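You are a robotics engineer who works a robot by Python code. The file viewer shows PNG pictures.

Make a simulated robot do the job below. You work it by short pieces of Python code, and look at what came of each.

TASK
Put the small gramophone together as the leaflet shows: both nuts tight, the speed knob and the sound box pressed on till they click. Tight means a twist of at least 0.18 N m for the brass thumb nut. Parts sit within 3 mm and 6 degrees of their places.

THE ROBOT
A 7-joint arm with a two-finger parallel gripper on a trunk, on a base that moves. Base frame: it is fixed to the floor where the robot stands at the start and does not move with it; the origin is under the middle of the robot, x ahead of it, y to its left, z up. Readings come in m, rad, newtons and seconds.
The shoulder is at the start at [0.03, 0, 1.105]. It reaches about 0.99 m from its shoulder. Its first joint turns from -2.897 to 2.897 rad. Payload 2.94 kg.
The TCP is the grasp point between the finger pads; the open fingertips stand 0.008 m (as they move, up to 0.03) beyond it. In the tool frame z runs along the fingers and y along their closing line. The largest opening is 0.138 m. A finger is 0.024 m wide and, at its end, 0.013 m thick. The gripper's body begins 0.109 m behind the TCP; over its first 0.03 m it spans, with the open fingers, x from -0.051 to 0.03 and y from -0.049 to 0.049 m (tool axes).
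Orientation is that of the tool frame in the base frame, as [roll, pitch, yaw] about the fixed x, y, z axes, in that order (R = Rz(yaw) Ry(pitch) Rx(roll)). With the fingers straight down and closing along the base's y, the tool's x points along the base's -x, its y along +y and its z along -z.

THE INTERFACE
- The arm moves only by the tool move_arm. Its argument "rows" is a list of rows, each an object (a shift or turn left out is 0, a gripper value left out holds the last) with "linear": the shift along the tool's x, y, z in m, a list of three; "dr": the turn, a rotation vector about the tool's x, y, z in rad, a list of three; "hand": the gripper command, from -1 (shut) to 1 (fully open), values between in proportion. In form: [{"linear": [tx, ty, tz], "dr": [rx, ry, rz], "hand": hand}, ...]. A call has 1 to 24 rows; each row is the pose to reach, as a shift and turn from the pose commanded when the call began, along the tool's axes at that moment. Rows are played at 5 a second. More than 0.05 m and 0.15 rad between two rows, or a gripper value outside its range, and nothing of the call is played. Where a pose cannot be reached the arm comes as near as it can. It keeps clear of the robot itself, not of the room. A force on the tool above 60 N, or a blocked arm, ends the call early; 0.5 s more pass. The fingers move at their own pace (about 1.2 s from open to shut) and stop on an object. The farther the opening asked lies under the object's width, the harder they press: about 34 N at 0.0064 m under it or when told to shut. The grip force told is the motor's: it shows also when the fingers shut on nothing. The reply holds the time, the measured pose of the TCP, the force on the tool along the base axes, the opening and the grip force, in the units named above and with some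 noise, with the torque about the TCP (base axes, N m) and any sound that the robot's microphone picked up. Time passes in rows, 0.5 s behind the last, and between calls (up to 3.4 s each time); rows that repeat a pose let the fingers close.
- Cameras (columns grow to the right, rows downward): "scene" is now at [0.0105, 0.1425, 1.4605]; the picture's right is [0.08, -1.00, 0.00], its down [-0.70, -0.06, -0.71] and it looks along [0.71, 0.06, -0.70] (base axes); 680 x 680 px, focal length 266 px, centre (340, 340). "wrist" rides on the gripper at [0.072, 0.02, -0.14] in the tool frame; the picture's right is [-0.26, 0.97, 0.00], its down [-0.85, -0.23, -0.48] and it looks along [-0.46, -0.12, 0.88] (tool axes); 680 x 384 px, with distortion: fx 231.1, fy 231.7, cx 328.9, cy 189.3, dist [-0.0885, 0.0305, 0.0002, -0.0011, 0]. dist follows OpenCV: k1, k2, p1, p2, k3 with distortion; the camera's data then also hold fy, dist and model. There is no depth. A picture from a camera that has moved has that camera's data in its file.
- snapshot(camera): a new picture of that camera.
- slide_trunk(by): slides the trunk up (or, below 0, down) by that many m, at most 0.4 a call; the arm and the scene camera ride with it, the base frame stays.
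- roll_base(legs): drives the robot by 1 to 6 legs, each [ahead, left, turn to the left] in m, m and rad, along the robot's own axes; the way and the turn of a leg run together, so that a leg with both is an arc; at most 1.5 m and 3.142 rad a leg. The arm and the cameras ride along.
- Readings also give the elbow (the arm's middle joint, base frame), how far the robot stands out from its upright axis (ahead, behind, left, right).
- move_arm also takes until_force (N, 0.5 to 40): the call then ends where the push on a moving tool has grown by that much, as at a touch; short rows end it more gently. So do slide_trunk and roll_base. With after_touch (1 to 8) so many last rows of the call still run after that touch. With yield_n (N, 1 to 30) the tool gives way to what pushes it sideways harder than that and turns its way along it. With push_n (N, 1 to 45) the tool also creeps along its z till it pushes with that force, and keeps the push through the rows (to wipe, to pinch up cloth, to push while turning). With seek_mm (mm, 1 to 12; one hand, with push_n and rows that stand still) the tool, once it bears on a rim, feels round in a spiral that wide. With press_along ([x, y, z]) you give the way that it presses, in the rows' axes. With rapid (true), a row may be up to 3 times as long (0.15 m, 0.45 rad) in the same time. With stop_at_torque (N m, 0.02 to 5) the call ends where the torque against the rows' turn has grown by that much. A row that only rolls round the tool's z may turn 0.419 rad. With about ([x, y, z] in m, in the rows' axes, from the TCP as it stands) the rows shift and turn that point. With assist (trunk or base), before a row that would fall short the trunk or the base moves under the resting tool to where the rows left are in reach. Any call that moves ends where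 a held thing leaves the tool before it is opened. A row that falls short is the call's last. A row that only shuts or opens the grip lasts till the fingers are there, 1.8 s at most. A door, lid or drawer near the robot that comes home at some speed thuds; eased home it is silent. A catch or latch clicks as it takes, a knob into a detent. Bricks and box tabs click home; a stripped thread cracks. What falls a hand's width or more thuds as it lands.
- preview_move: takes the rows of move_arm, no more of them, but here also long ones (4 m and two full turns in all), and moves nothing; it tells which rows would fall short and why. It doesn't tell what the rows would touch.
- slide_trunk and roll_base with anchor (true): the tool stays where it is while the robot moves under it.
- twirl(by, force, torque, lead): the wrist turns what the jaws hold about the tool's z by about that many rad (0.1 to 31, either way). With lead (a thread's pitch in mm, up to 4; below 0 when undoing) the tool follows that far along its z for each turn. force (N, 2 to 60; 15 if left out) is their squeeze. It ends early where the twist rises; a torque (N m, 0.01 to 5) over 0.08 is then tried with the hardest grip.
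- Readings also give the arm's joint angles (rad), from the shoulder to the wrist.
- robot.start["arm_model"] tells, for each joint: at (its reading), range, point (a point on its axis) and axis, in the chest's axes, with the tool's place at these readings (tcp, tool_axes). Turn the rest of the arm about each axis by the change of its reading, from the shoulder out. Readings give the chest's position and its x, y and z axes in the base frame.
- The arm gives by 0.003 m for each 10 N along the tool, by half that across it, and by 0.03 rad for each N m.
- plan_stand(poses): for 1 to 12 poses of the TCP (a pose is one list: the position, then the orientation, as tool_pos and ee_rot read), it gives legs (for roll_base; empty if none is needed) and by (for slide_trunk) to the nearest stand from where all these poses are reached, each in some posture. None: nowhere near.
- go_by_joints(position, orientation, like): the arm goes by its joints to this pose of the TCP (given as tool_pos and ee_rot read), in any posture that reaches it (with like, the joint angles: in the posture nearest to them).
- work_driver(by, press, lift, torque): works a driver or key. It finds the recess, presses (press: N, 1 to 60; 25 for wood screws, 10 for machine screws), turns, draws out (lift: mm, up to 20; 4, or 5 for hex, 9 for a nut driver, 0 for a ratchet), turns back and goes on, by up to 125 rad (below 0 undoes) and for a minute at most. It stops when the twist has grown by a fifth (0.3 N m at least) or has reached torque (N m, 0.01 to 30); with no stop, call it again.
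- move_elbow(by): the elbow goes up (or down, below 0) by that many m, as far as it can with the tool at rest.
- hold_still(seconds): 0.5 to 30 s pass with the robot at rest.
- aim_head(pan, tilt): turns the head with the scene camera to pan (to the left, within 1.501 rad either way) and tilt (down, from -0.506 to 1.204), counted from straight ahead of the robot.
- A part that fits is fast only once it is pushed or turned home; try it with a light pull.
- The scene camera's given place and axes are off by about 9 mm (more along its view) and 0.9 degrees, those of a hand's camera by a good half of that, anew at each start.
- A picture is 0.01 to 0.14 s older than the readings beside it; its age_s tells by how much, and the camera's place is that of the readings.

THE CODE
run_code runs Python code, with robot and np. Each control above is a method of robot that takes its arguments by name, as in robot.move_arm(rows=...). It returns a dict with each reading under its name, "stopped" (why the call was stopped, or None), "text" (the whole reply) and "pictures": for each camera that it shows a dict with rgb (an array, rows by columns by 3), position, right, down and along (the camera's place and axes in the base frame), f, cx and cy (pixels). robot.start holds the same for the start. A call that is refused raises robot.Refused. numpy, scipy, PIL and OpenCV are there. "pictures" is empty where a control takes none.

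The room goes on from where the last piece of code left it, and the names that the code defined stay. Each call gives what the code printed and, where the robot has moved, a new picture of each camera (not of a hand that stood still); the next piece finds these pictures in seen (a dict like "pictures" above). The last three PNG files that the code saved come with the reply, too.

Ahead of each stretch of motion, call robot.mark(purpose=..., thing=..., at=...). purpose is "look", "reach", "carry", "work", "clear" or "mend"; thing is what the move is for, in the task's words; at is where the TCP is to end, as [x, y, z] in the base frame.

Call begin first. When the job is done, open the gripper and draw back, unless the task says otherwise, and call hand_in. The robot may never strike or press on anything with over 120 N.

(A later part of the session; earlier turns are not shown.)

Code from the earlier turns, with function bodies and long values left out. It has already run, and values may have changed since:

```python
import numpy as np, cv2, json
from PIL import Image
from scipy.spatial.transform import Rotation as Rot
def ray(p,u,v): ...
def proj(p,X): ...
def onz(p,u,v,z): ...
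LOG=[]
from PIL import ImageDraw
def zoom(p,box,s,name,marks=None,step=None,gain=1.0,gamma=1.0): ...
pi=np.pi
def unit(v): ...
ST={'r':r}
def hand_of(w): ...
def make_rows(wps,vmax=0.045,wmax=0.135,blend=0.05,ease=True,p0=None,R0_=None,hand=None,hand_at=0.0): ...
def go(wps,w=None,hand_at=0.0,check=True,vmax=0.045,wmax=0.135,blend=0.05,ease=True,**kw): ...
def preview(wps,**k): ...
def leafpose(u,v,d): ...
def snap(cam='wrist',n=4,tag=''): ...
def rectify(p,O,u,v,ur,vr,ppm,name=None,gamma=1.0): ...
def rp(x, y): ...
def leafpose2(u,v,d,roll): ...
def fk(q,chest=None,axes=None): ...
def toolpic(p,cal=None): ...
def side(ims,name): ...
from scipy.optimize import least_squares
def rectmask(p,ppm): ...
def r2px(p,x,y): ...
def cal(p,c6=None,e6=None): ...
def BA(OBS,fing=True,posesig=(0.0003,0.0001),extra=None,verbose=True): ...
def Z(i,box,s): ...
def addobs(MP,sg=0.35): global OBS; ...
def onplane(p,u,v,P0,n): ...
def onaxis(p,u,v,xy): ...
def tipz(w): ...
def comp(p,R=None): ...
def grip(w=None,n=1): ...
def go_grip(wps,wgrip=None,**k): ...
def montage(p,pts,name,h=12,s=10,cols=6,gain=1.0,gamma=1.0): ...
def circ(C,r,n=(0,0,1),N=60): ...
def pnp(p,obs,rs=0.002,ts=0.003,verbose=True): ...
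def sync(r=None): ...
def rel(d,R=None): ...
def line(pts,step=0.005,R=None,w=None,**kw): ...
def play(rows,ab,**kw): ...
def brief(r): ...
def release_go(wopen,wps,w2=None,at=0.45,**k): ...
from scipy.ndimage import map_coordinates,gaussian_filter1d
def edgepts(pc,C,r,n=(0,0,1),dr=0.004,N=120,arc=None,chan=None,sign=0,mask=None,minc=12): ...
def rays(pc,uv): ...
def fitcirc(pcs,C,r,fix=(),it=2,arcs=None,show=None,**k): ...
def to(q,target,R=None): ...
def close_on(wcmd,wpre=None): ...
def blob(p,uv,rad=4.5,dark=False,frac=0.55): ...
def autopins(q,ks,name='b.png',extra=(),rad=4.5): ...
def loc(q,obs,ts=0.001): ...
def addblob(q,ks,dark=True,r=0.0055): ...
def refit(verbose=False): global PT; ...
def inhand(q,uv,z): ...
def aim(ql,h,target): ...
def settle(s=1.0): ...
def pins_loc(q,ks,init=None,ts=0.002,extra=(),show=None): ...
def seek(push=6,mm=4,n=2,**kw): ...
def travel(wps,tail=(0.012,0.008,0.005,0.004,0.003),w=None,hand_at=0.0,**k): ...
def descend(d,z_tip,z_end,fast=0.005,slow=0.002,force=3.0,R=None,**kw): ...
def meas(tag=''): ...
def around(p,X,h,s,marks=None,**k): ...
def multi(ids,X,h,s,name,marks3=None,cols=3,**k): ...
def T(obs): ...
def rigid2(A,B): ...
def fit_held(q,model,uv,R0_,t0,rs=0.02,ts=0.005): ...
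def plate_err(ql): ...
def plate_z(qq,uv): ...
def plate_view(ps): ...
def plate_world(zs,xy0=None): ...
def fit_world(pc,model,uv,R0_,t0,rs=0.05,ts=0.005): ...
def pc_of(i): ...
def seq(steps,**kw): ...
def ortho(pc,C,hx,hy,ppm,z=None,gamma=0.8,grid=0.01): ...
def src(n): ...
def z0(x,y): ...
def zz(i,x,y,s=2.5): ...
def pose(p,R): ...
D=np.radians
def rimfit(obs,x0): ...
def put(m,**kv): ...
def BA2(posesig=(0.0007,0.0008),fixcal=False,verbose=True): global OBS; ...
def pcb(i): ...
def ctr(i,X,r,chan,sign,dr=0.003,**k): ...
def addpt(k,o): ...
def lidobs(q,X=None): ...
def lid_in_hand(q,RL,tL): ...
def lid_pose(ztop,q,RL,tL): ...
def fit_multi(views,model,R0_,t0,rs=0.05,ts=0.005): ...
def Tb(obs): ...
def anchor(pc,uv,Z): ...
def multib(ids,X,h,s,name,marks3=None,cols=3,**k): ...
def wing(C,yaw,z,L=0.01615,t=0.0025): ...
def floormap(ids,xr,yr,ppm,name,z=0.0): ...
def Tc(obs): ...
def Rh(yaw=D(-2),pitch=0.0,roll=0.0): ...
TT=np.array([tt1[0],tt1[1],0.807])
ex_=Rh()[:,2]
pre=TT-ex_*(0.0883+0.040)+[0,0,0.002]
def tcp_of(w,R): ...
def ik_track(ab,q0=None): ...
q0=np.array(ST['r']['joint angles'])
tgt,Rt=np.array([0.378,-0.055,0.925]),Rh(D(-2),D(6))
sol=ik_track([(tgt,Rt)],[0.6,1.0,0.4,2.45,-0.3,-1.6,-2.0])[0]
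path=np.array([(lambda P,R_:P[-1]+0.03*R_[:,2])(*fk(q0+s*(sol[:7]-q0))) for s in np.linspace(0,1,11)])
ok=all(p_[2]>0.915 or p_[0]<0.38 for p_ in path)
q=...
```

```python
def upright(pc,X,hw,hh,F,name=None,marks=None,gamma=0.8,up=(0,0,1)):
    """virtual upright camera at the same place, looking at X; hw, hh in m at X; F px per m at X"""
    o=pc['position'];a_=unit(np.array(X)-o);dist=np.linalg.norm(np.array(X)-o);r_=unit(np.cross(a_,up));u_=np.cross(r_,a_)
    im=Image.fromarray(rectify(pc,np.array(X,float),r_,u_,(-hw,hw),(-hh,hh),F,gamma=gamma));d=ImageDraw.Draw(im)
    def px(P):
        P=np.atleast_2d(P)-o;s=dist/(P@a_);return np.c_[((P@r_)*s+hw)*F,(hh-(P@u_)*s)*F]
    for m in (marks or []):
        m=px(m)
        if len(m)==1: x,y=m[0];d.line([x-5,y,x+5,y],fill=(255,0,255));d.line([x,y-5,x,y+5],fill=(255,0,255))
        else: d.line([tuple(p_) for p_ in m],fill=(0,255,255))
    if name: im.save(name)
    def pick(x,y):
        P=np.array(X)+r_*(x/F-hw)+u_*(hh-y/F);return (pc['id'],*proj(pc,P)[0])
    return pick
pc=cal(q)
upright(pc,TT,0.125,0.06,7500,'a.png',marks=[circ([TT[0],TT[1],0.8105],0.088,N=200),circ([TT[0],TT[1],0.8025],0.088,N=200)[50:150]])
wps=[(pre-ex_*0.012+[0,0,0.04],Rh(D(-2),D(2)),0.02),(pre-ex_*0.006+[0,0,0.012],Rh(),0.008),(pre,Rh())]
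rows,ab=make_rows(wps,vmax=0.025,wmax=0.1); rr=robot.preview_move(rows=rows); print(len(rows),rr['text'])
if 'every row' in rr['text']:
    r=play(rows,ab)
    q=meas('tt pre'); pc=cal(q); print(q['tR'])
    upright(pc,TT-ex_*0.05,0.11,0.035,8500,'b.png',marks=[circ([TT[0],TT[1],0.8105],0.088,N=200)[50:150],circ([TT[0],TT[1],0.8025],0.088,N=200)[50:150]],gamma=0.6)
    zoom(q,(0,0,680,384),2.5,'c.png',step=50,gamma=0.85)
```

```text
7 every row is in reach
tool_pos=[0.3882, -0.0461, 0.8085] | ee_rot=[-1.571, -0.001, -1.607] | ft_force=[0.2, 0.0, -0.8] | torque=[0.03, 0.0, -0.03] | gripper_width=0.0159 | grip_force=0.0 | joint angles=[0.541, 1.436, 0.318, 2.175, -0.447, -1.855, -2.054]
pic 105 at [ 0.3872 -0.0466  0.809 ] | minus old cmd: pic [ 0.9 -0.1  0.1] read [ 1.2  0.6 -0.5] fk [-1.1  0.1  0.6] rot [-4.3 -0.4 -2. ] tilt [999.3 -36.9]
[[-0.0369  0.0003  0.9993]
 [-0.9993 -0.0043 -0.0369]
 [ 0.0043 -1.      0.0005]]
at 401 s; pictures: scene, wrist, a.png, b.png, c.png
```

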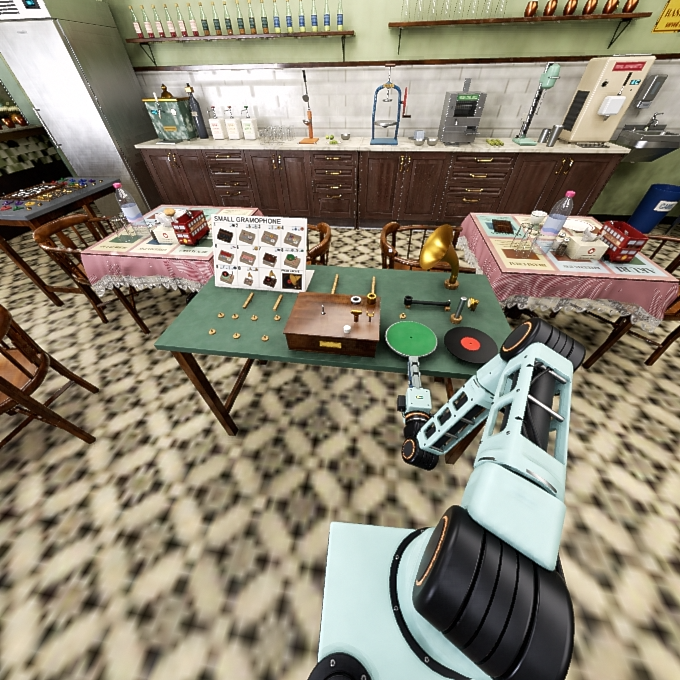

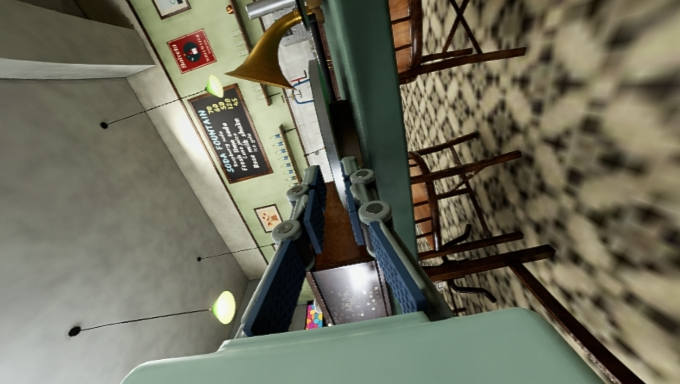

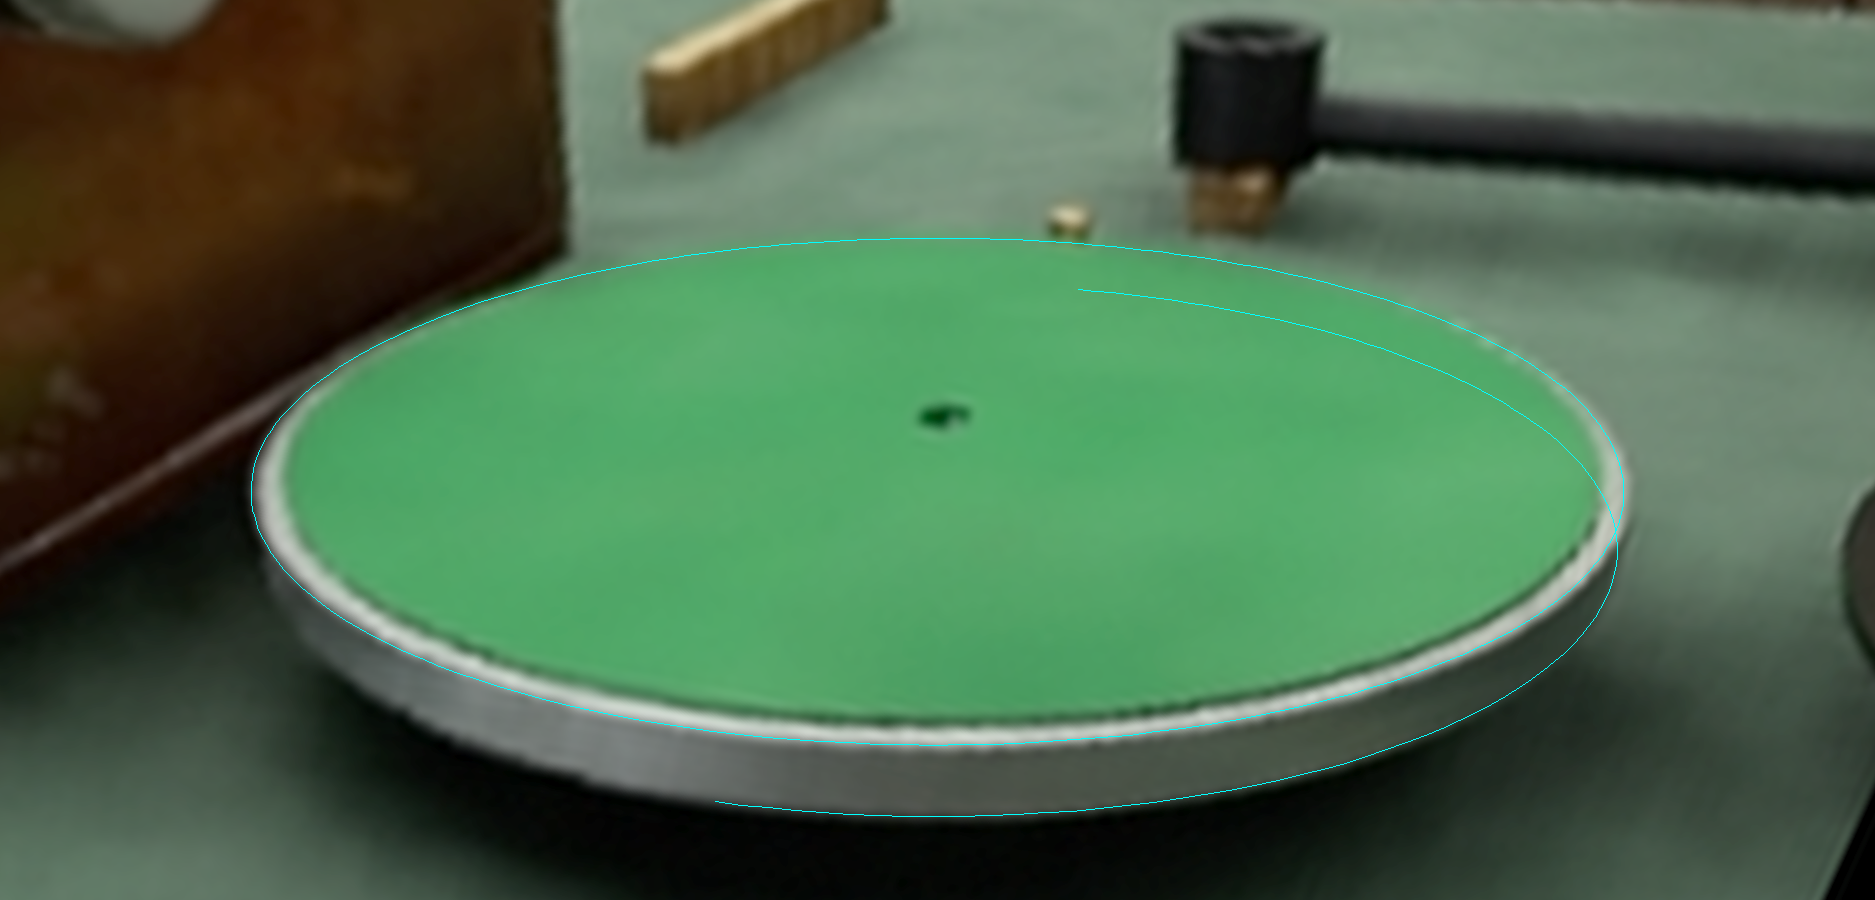

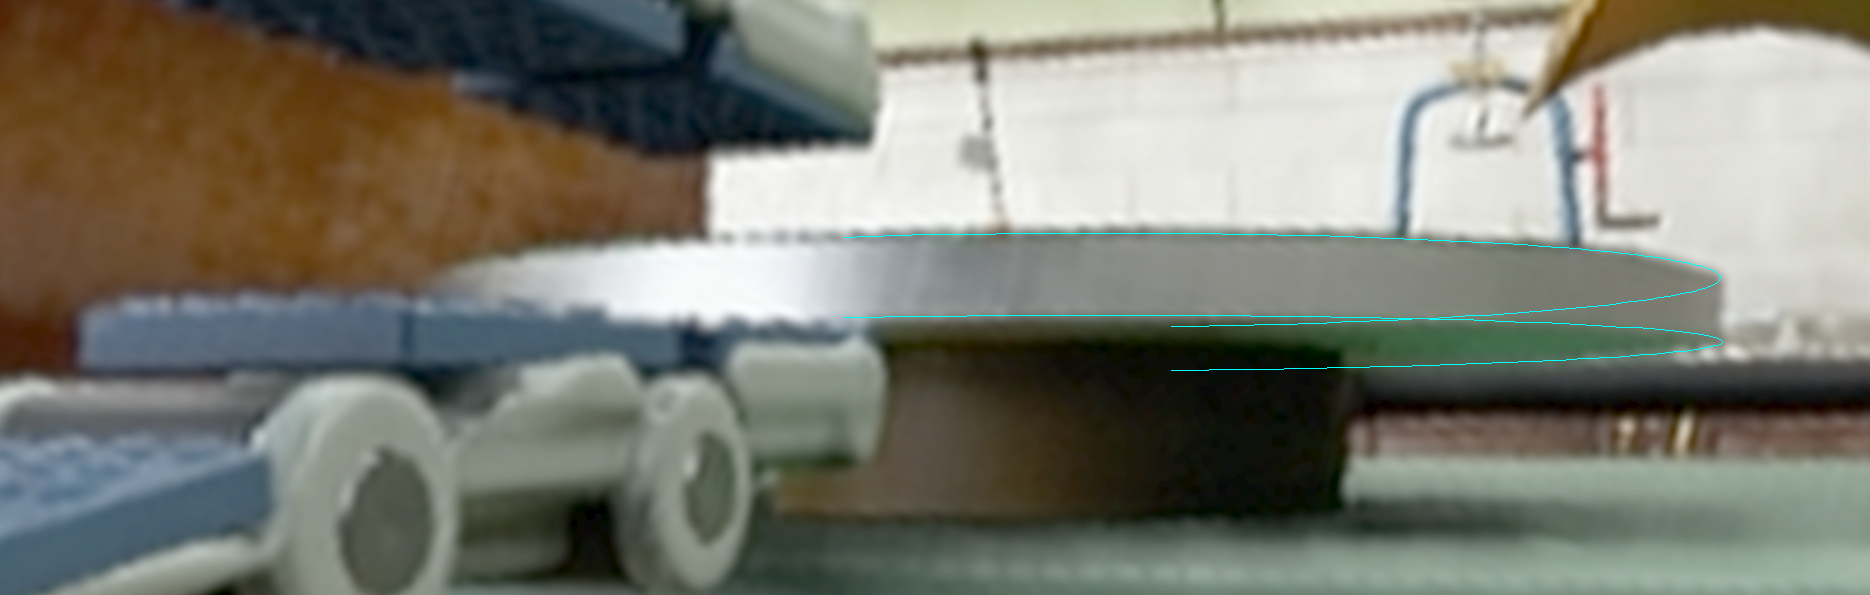

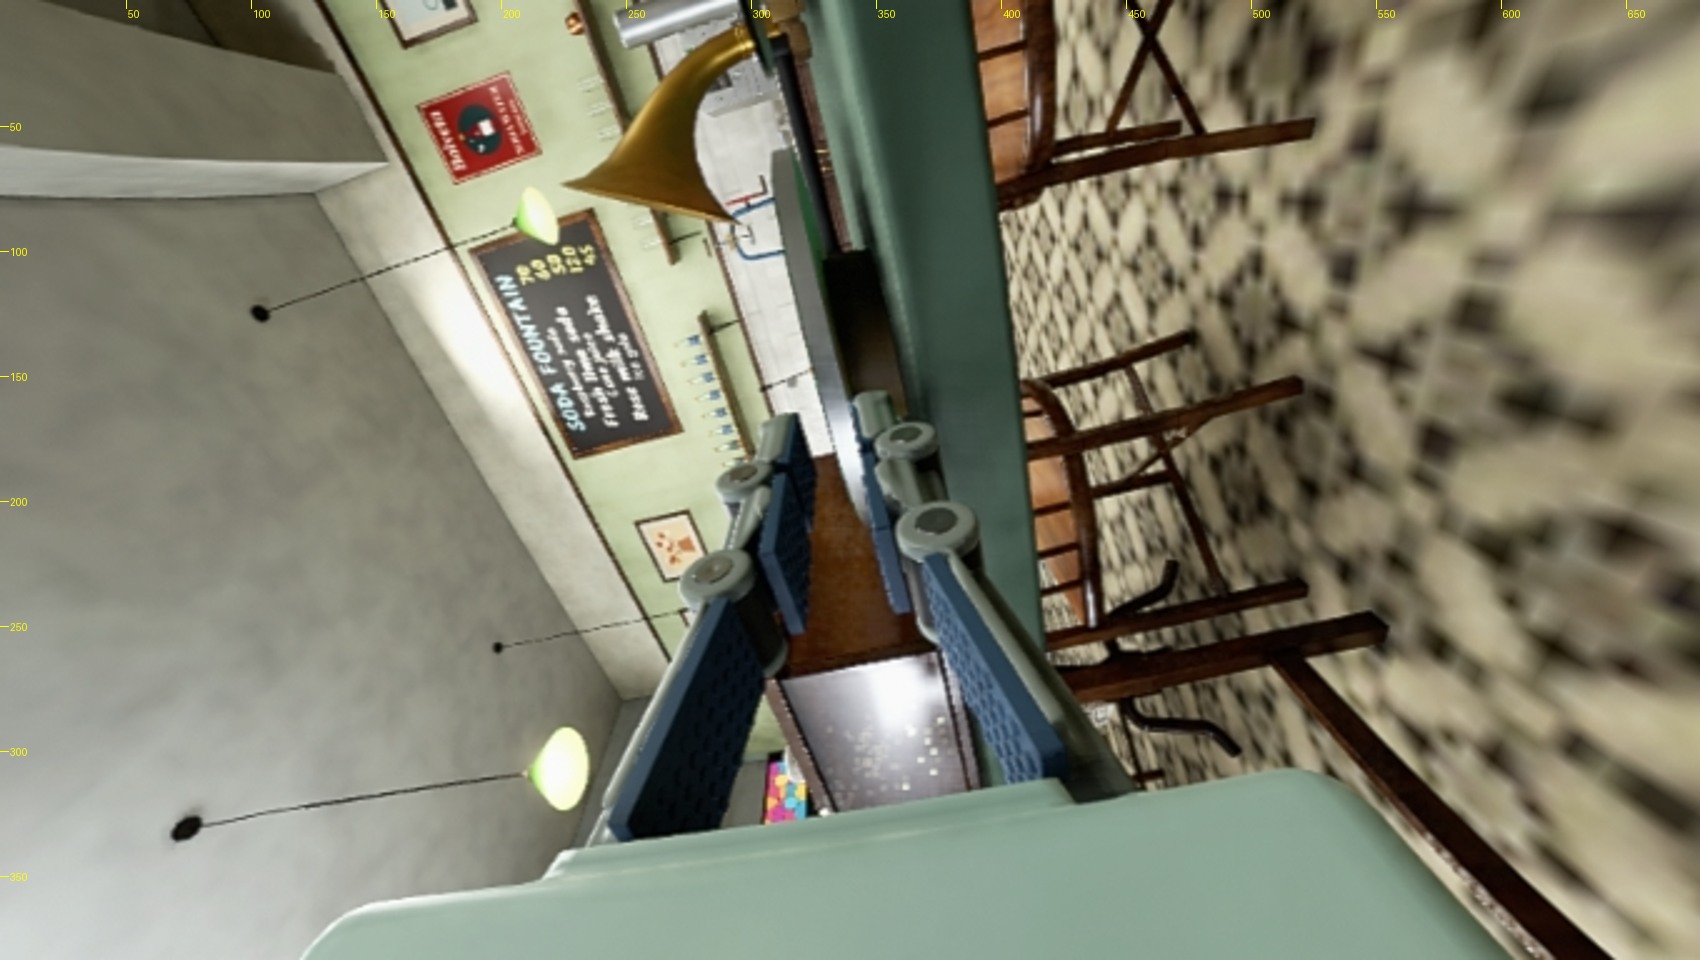

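```python
pk=upright(pc,TT-ex_*0.085+[0,-0.02,-0.01],0.045,0.026,20000,'b.png',gamma=0.6,marks=[circ([TT[0],TT[1],z_],r_,N=400)[170:260] for z_,r_ in((0.8105,0.088),(0.8018,0.088),(0.7785,0.04))]+[np.array([[0.4005-0.035*0.05,-0.10,0.7785],[0.4005+0.035*0.05,0.0,0.7785]]),np.array([q['tp']+q['tR']@[0.0115,0.008,z_] for z_ in (0,0.03)]),np.array([q['tp']+q['tR']@[0.0115,-0.008,z_] for z_ in (0,0.03)])])
```

```text
at 401 s; pictures: b.png
```

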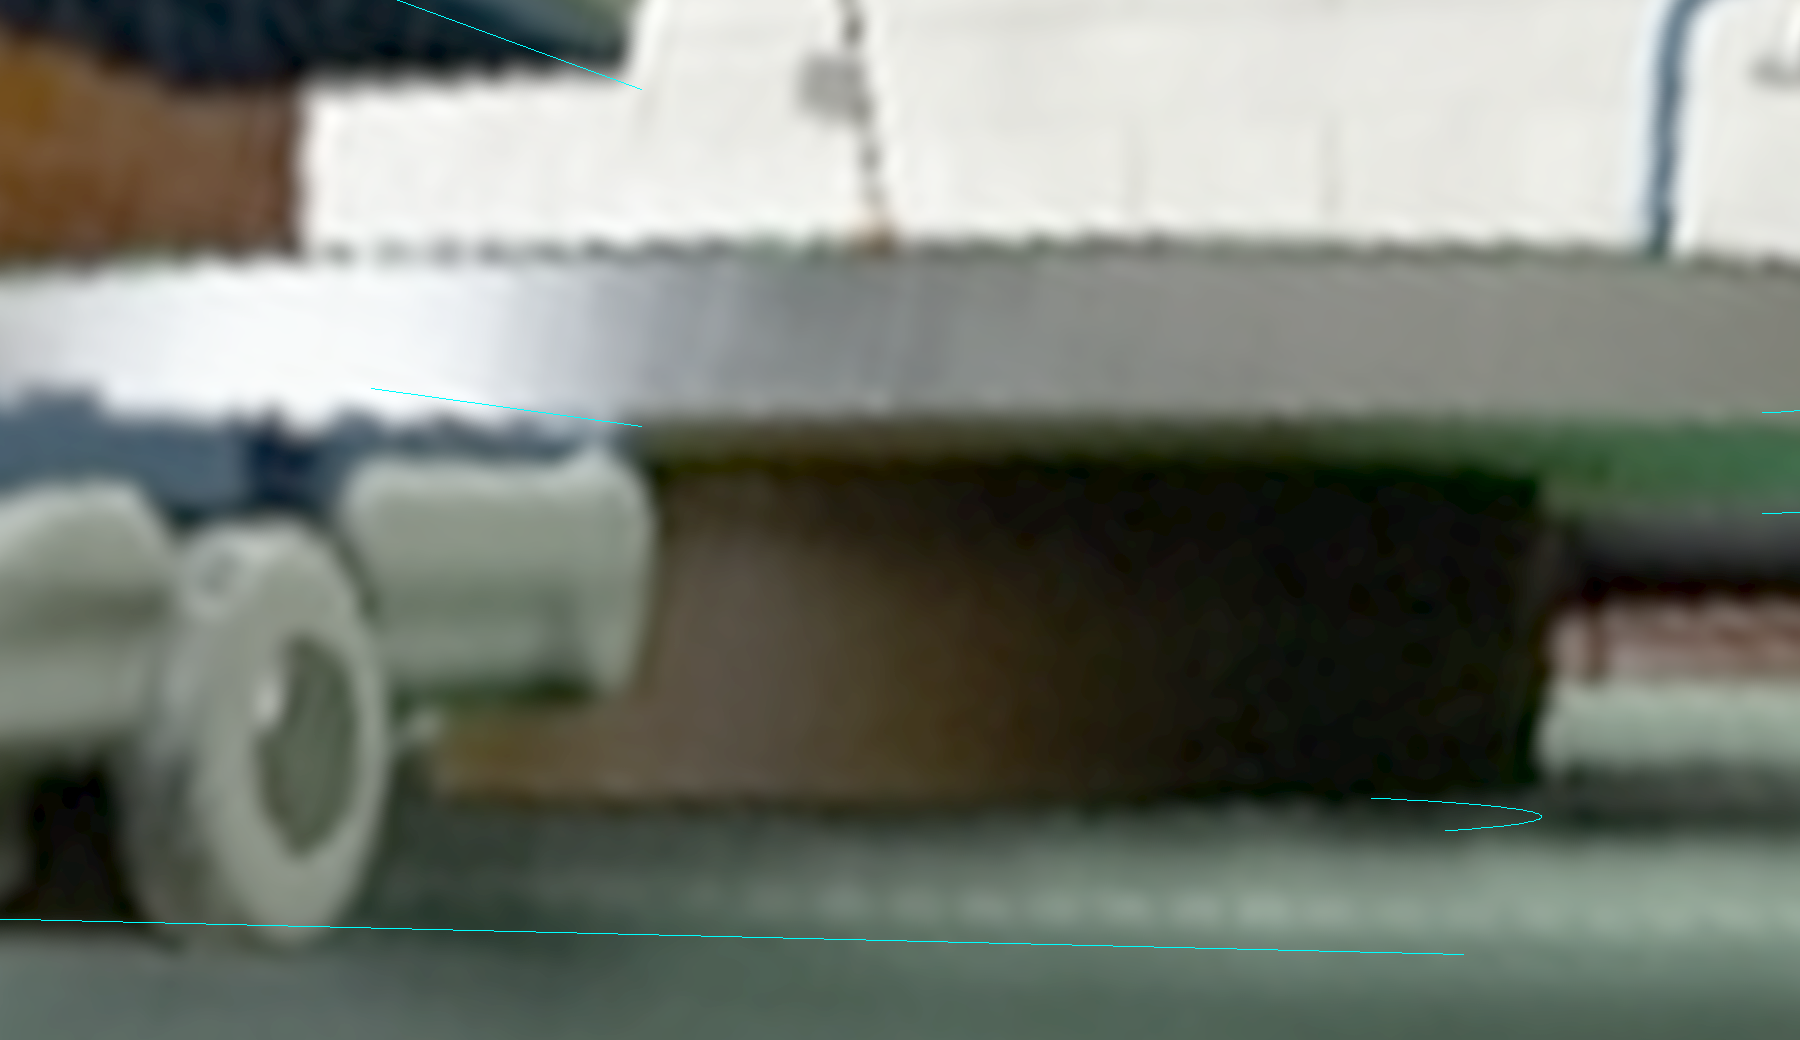

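```python
def arc(C,r,a0,a1,z=None,N=60):
    t=np.radians(np.linspace(a0,a1,N)); return np.c_[C[0]+r*np.cos(t),C[1]+r*np.sin(t),np.full(N,C[2] if z is None else z)]
def oncyl(pc,u,v,C,r,far=False):
    o,d=ray(pc,u,v);a_=d[:2]@d[:2];b_=d[:2]@(o[:2]-C[:2]);c_=((o[:2]-C[:2])**2).sum()-r*r
    t=(-b_+(1 if far else -1)*np.sqrt(max(b_*b_-a_*c_,0)))/a_;return o+t*d
for nm,x,y,r_ in [('under',700,425,0.088),('under',1000,420,0.088),('under',1500,416,0.088),('top',700,250,0.088),('top',1000,245,0.088),('top',1500,255,0.088),('foot',600,808,0.04),('foot',900,810,0.04),('foot',1300,800,0.04),('st top',900,462,0.04),('st top',1300,465,0.04)]:
    print(nm,np.round(oncyl(pc,*pk(x,y)[1:],TT,r_),4))
# table's front edge from top views, then its height in the two level views
E=[onz(pcb(61),*zz(61,x,y,2)[1:],0.7785) for x,y in [(680,5),(745,230)]]
upright(pc,np.array([0.40,-0.10,0.775]),0.09,0.03,10000,'a.png',gamma=0.6,marks=[np.array([[0.4005+0.035*(y+0.0),y,z_] for y in np.linspace(-0.25,0.1,20)]) for z_ in (0.7785,)])
upright(cal(LOG[104]),np.array([0.40,-0.10,0.775]),0.09,0.03,10000,'c.png',gamma=0.6,marks=[np.array([[0.4005+0.035*(y+0.0),y,z_] for y in np.linspace(-0.25,0.1,20)]) for z_ in (0.7785,)])
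```

```text
under [ 0.4275 -0.0586  0.8018]
under [ 0.43   -0.0734  0.8019]
under [ 0.44   -0.097   0.8023]
top [ 0.4275 -0.0586  0.8105]
top [ 0.43   -0.0734  0.8106]
top [ 0.4401 -0.097   0.8105]
foot [ 0.4785 -0.0353  0.7802]
foot [ 0.4755 -0.056   0.7805]
foot [ 0.4866 -0.0791  0.7809]
st top [ 0.4755 -0.056   0.802 ]
st top [ 0.4867 -0.0792  0.802 ]
at 401 s; pictures: a.png, c.png
```

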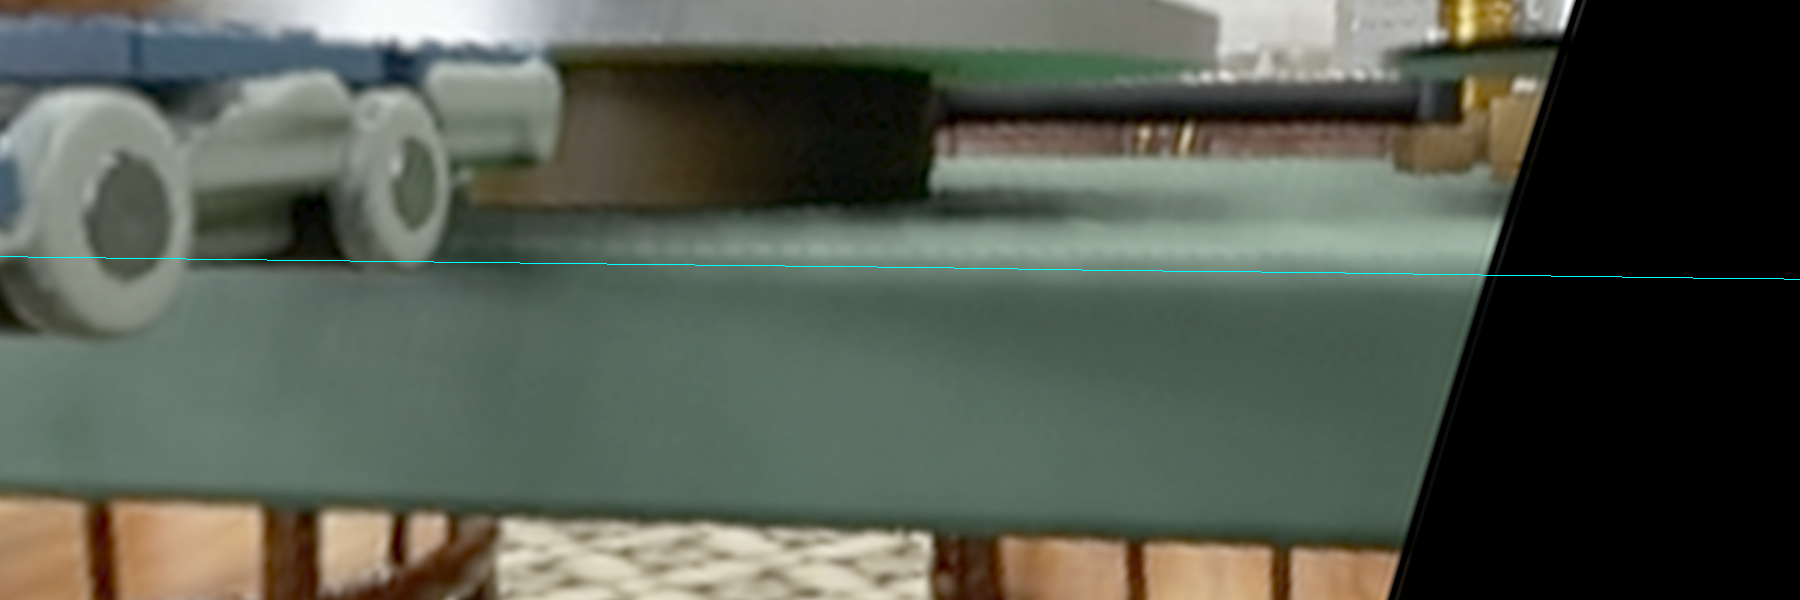

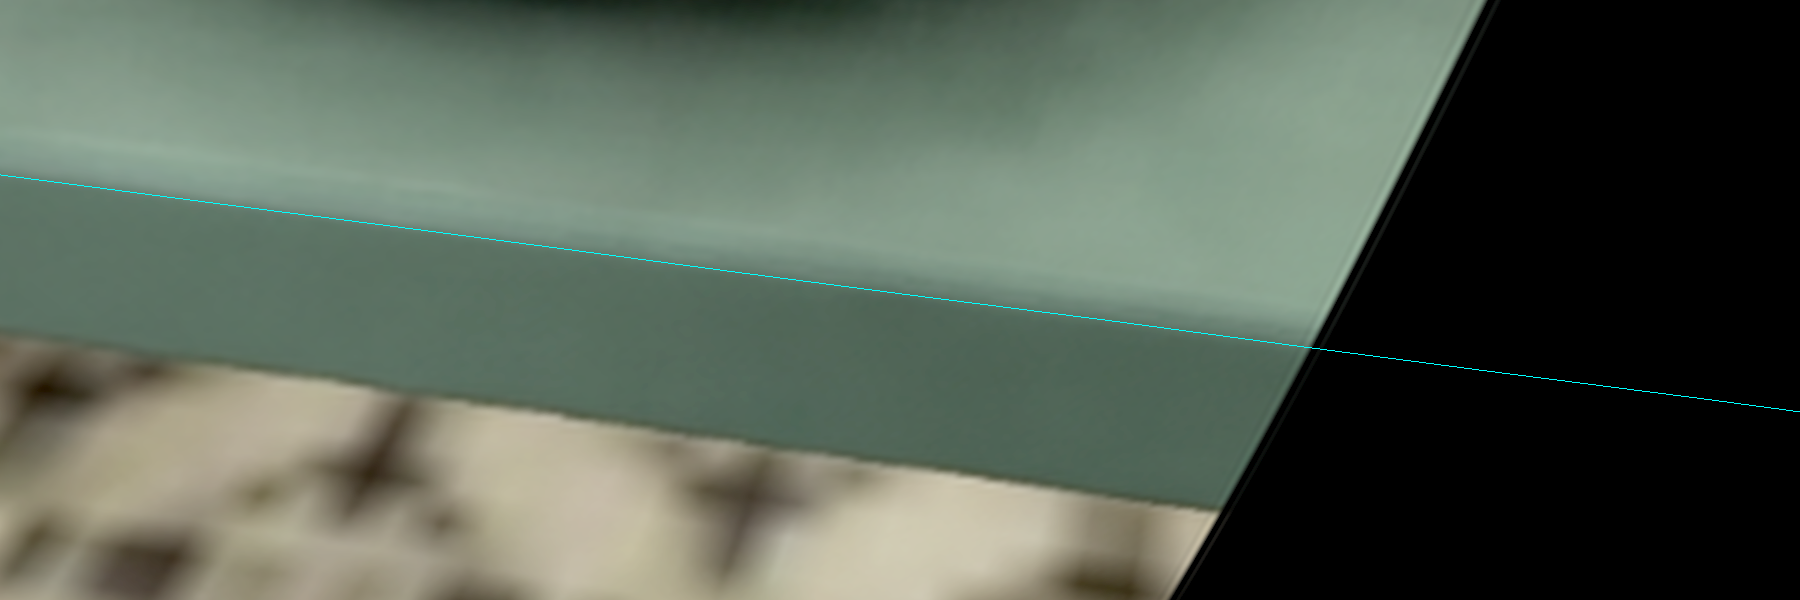

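```python
print('knuckle bottom',onplane(pc,*pk(285,945)[1:],q['tp']+q['tR']@[0.0135,0,0],q['tR'][:,0]))
st=[(ex_*s+[0,0,z],[0.002,0,0],None) for s,z in [(0.003,-0.0003),(0.007,-0.0005),(0.011,-0.0005),(0.015,-0.0003),(0.019,0.0002),(0.023,0.0007),(0.027,0.0008),(0.031,0.0008),(0.034,0.0008),(0.036,0.0008)]]
r=seq(st,until_force=3.5)
q=meas('tt in'); pc=cal(q); print(q['tR'])
pk=upright(pc,TT-ex_*0.085+[0,-0.01,-0.008],0.06,0.026,15000,'b.png',gamma=0.6,marks=[arc(TT,0.088,150,270,0.8105),arc(TT,0.088,150,270,0.8019),arc(TT,0.04,130,270,0.7803)])
```

```text
knuckle bottom [ 0.3749 -0.0597  0.7799]
tool_pos=[0.4231, -0.0466, 0.8079] | ee_rot=[-1.571, -0.001, -1.607] | ft_force=[0.8, 0.8, -0.1] | torque=[0.0, 0.0, 0.01] | gripper_width=0.0159 | grip_force=0.1 | joint angles=[0.539, 1.422, 0.356, 2.091, -0.415, -1.754, -2.04]
pic 106 at [ 0.4232 -0.0473  0.8096] | minus old cmd: pic [1.3 0.4 0.3] read [-0.1  1.2 -1.9] fk [-1.   1.   0.5] rot [-5.   0.4 -2.9] tilt [999.3 -38.4]
[[-0.0384 -0.0003  0.9993]
 [-0.9993 -0.0043 -0.0384]
 [ 0.0044 -1.     -0.0002]]
at 404 s; pictures: scene, wrist, b.png
```

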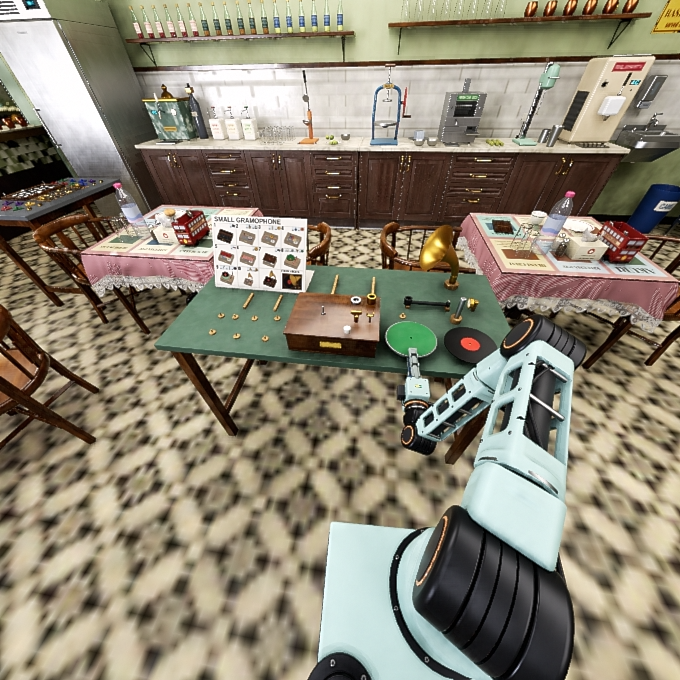

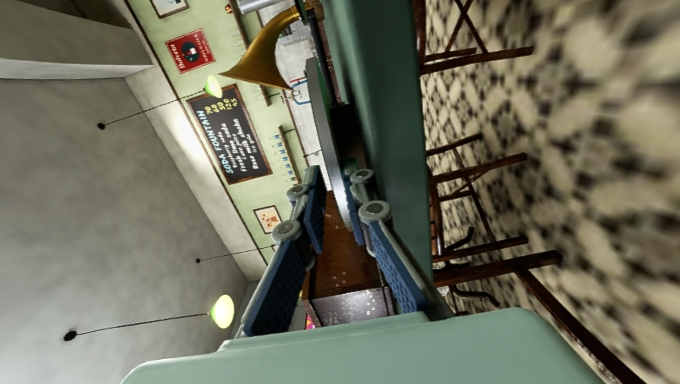

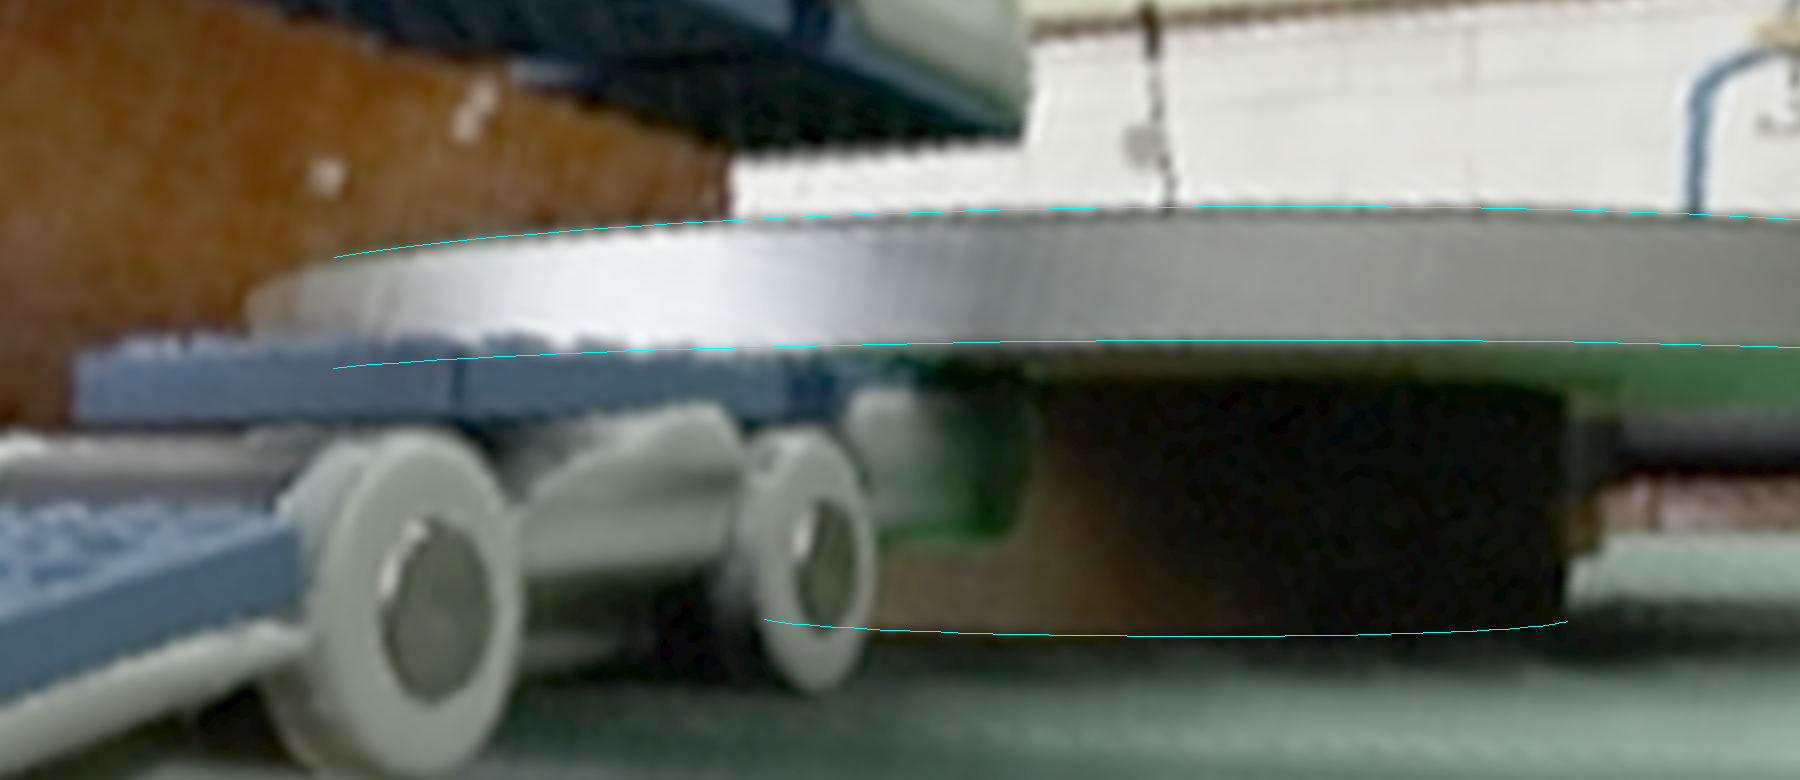

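```python
q_in=q; hT0=q['tR'].T@(np.array([TT[0],TT[1],0.8019])-q['tp']); print('underside centre in hand',hT0)
r=close_on(0.002,0.012)
qg=meas('tt gripped')
robot.mark(purpose='carry',thing='green turntable',at=[0.455,0.261,0.90])
r=seq([([0,0,z],[0,0,0],None) for z in (0.002,0.005,0.009,0.014,0.02,0.026,0.03)],until_force=12)
r=settle(0.5); print(r['torque'])
q=meas('tt lifted'); pc=cal(q); print(q['tR'])
C_=q['tp']+q['tR']@(hT0*[1,0,1]+[0,0.0049,0])
pk=upright(pc,C_-ex_*0.03+[0,0,-0.008],0.11,0.04,8500,'b.png',gamma=0.6,marks=[arc(C_,0.088,0,360,C_[2]+0.0086,200),arc(C_,0.088,0,360,N=200),arc(TT,0.04,130,270,0.7803)])
```

```text
underside centre in hand [0.0003 0.0077 0.0921]
tool_pos=[0.4228, -0.0469, 0.8076] | ee_rot=[-1.572, -0.001, -1.607] | ft_force=[0.4, -0.2, -0.4] | torque=[0.02, 0.02, 0.02] | gripper_width=0.0092 | grip_force=34.4 | joint angles=[0.539, 1.422, 0.356, 2.089, -0.415, -1.752, -2.039]
   >> mean force: [-0.06, 0.17, -0.57]
pic 107 at [ 0.4233 -0.0472  0.8092] | minus old cmd: pic [ 1.4 -0.1 -0.2] read [-0.4  0.4 -2. ] fk [-0.5  0.2  0.5] rot [-3.2  2.2 -1.8] tilt [999.3 -38.1]
tool_pos=[0.4233, -0.0478, 0.8389] | ee_rot=[-1.578, 0.0, -1.607] | ft_force=[-0.2, -0.6, -3.3] | torque=[0.03, 0.32, -0.01] | gripper_width=0.0092 | grip_force=34.0 | joint angles=[0.552, 1.337, 0.377, 2.162, -0.387, -1.737, -2.035]
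settled by [ 0.   0.1 -0.5] force [-0.1, -0.4, -2.8] [-0.3, 0.12, -3.31]
[0.04, 0.29, -0.03]
pic 108 at [ 0.4232 -0.0478  0.8388] | minus old cmd: pic [ 0.2 -1.5 -0.8] read [-0.  -0.5 -0.8] fk [-0.9 -0.8 -0.1] rot [ 1.4  6.9 -0.5] tilt [999.3 -37.3]
[[-0.0373 -0.0076  0.9993]
 [-0.9993 -0.0004 -0.0373]
 [ 0.0007 -1.     -0.0076]]
at 407 s; pictures: scene, wrist, b.png
```

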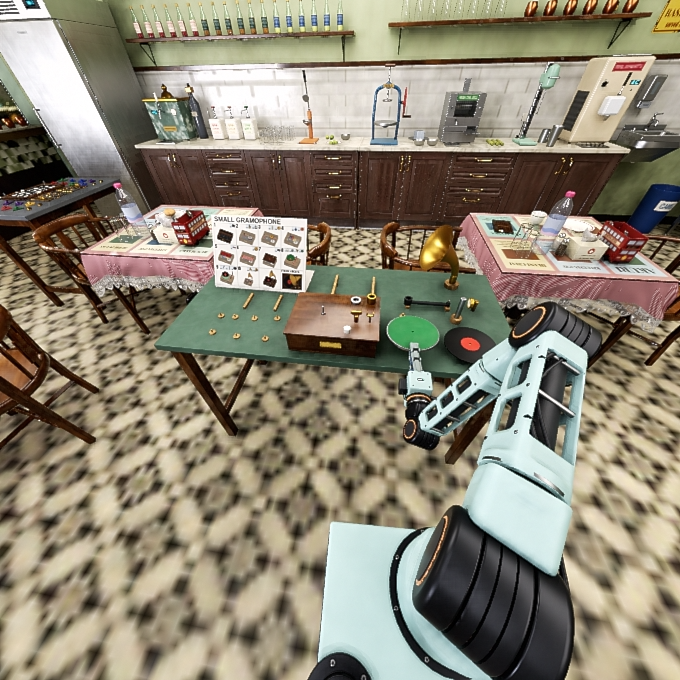

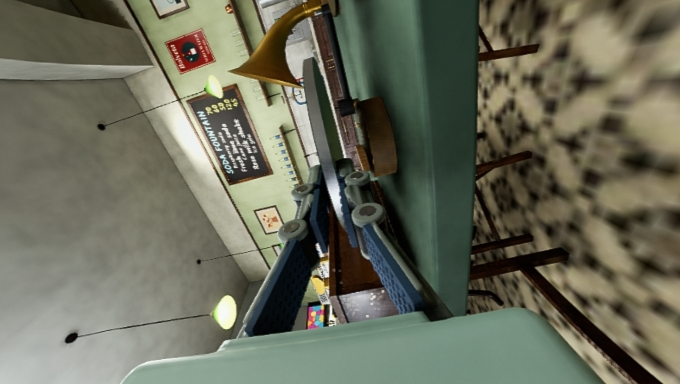

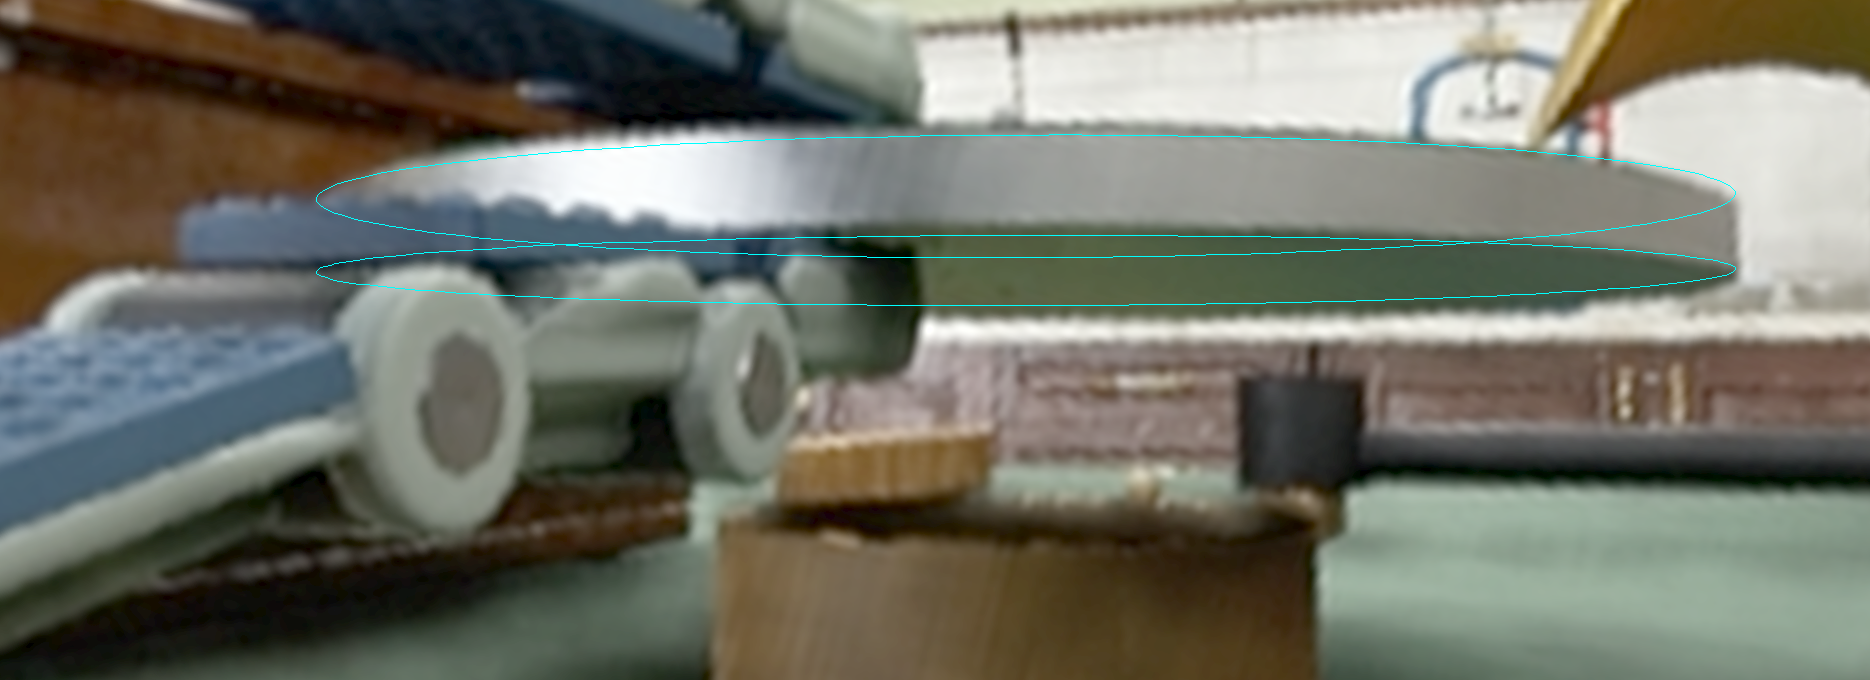

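```python
def curve_edges(pc,X,rng=2.5,chan=None,sign=0,minc=6):
    """sub-pixel edge points along the image normal of a projected 3D curve"""
    uv=proj(pc,X);t=np.gradient(uv,axis=0);t/=np.linalg.norm(t,axis=1)[:,None]+1e-9;n=np.c_[-t[:,1],t[:,0]];s=np.linspace(-rng,rng,41);img=pc['rgb'].astype(float);out=[]
    for j in range(len(X)):
        P=uv[j]+s[:,None]*n[j]
        if P.min()<1 or P[:,0].max()>img.shape[1]-2 or P[:,1].max()>img.shape[0]-2: continue
        pr=np.stack([map_coordinates(img[...,k],[P[:,1],P[:,0]],order=1) for k in range(3)],1)
        if chan is not None: pr=(pr@np.array(chan,float))[:,None]
        g=gaussian_filter1d(pr,0.5/(s[1]-s[0]),axis=0,order=1,mode='nearest')/(s[1]-s[0]);m=np.linalg.norm(g,axis=1) if sign==0 else sign*g[:,0];i=m[2:-2].argmax()+2
        if m[i]<minc or i in(2,38): continue
        den=m[i-1]-2*m[i]+m[i+1];o=0.5*(m[i-1]-m[i+1])/den if den<0 else 0
        out.append((j,uv[j]+(s[i]+o*(s[1]-s[0]))*n[j],n[j]))
    return out
def fit_curves(specs,x0,sig,it=3,verbose=True):
    """specs: (picture, function x->3D curve, edge options, sigma px)"""
    x=np.array(x0,float);sig=np.array(sig,float)
    for k in range(it):
        E=[curve_edges(pc,fn(x),**o) for pc,fn,o,sg in specs]
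        def f(y,parts=False):
            res=[]
            for (pc,fn,o,sg),e in zip(specs,E):
                if not e: res.append(np.zeros(0)); continue
                uv=proj(pc,fn(y))[[a_[0] for a_ in e]];res.append(((uv-np.array([a_[1] for a_ in e]))*np.array([a_[2] for a_ in e])).sum(1)/(1 if parts else sg))
            return res if parts else np.r_[np.concatenate(res),(y-x0)/sig]
        s=least_squares(f,x,x_scale=1e-3,loss='soft_l1');x=s.x
    if verbose: print('fit',np.round(x,4),'+-',np.round(np.sqrt(np.diag(np.linalg.inv(s.jac.T@s.jac)))*1e3,2),[(len(r_),round(float(np.median(r_)),2),round(float(np.std(r_)),2)) for r_ in f(x,True) if len(r_)])
    return x
def Rt2(x): return Rot.from_rotvec([x[3],x[4],0]).as_matrix()
def darc(x,r,h,a0,a1,N=40): return arc([0,0,h],r,a0,a1,N=N)@Rt2(x).T+x[:3]
def tangent(pc,x,r,h0,h1,side_):
    v=x[:3]-pc['position'];az=np.arctan2(v[1],v[0]);al=np.arccos(r/np.linalg.norm(v[:2]));t=az+pi+side_*al
    return np.array([[r*np.cos(t),r*np.sin(t),h] for h in np.linspace(h0,h1,8)])@Rt2(x).T+x[:3]
def disc_specs(pc,near=(205,255),far=(-50,15),r=0.088,h=0.0086,left=False):
    S_=[(pc,lambda x:darc(x,r,0,*near),{},1.0),(pc,lambda x:tangent(pc,x,r,0.002,h-0.002,1),{},0.4)]
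    if far: S_.append((pc,lambda x:darc(x,r,0,*far),{},1.0))
    if left: S_.append((pc,lambda x:tangent(pc,x,r,h-0.004,h-0.001,-1),{'rng':3.0},0.6))
    return S_
def felt_specs(pc,r=0.0847,h=0.0096,gap=(160,200)):
    return [(pc,lambda x:darc(x,r,h,gap[1],gap[0]+360,N=90),{'chan':[-1,2,-1],'rng':2.0},0.6)]
qs=snap('scene',4,'tt lifted')
def scene_loc(qs,ref,box):
    """scene picture shifted onto an earlier one from the same stand, judged by a patch that did not change"""
    x0,y0,x1,y1=box;A_=cv2.cvtColor(ref['rgb'],cv2.COLOR_RGB2GRAY).astype(np.float32)[y0:y1,x0:x1];B_=cv2.cvtColor(qs['rgb'],cv2.COLOR_RGB2GRAY).astype(np.float32)[y0:y1,x0:x1]
    M=np.eye(2,3,dtype=np.float32);cc,M=cv2.findTransformECC(A_,B_,M,cv2.MOTION_TRANSLATION,(3,100,1e-6));return M[:,2]
x0=np.r_[TT[0],TT[1],0.8019,0,0]
print('scene before',);xs0=fit_curves(felt_specs(cal(LOG[102]),gap=(180,181)),x0,[.005,.005,1e-5,1e-5,1e-5])
print('shift of scene',scene_loc(qs,LOG[102],(205,215,280,345)))
for i in (105,106): fit_curves(disc_specs(cal(LOG[i]),far=(-50,-25),left=True),x0,[.003,.003,.002,.01,.01])
x1=np.r_[C_,0,0.02]
xw=fit_curves(disc_specs(pc,left=True),x1,[.003,.003,.002,.02,.02])
xs=fit_curves(felt_specs(cal(qs)),xw,[.005,.005,1e-5,1e-5,1e-5])
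pk=upright(pc,C_-ex_*0.03+[0,0,-0.008],0.11,0.04,8500,'b.png',gamma=0.6,marks=[darc(xw,0.088,0.0086,0,360,200),darc(xw,0.088,0,0,360,200)])
zoom(qs,(380,305,445,365),14,'a.png',marks=[proj(cal(qs),darc(xs,0.0847,0.0096,0,360,100))],step=10)
```

```text
scene before
fit [ 0.514  -0.0515  0.8019  0.      0.    ] +- [0.44 0.41 0.01 0.01 0.01] [(90, 0.26, 0.11)]
shift of scene [0.1049 0.2482]
fit [ 0.517  -0.0513  0.8011  0.0016  0.0207] +- [0.46 0.13 0.45 7.28 2.34] [(40, 0.03, 0.69), (8, 0.02, 0.09), (40, 0.19, 0.72), (8, -0.02, 0.08)]
fit [ 0.5158 -0.0513  0.8007  0.0098  0.0238] +- [0.36 0.11 0.51 8.92 1.9 ] [(38, -0.06, 0.93), (8, 0.03, 0.1), (40, 0.01, 0.51), (8, -0.02, 0.22)]
fit [ 0.5143 -0.0518  0.8325  0.0053  0.0245] +- [0.7  0.12 0.27 4.94 2.04] [(40, 0.04, 0.15), (8, 0.03, 0.12), (40, -0.01, 0.22), (5, -0.38, 1.4)]
fit [ 0.513  -0.0519  0.8325  0.0053  0.0245] +- [0.47 0.37 0.01 0.01 0.01] [(90, 0.25, 0.13)]
at 407 s; pictures: b.png, a.png
```

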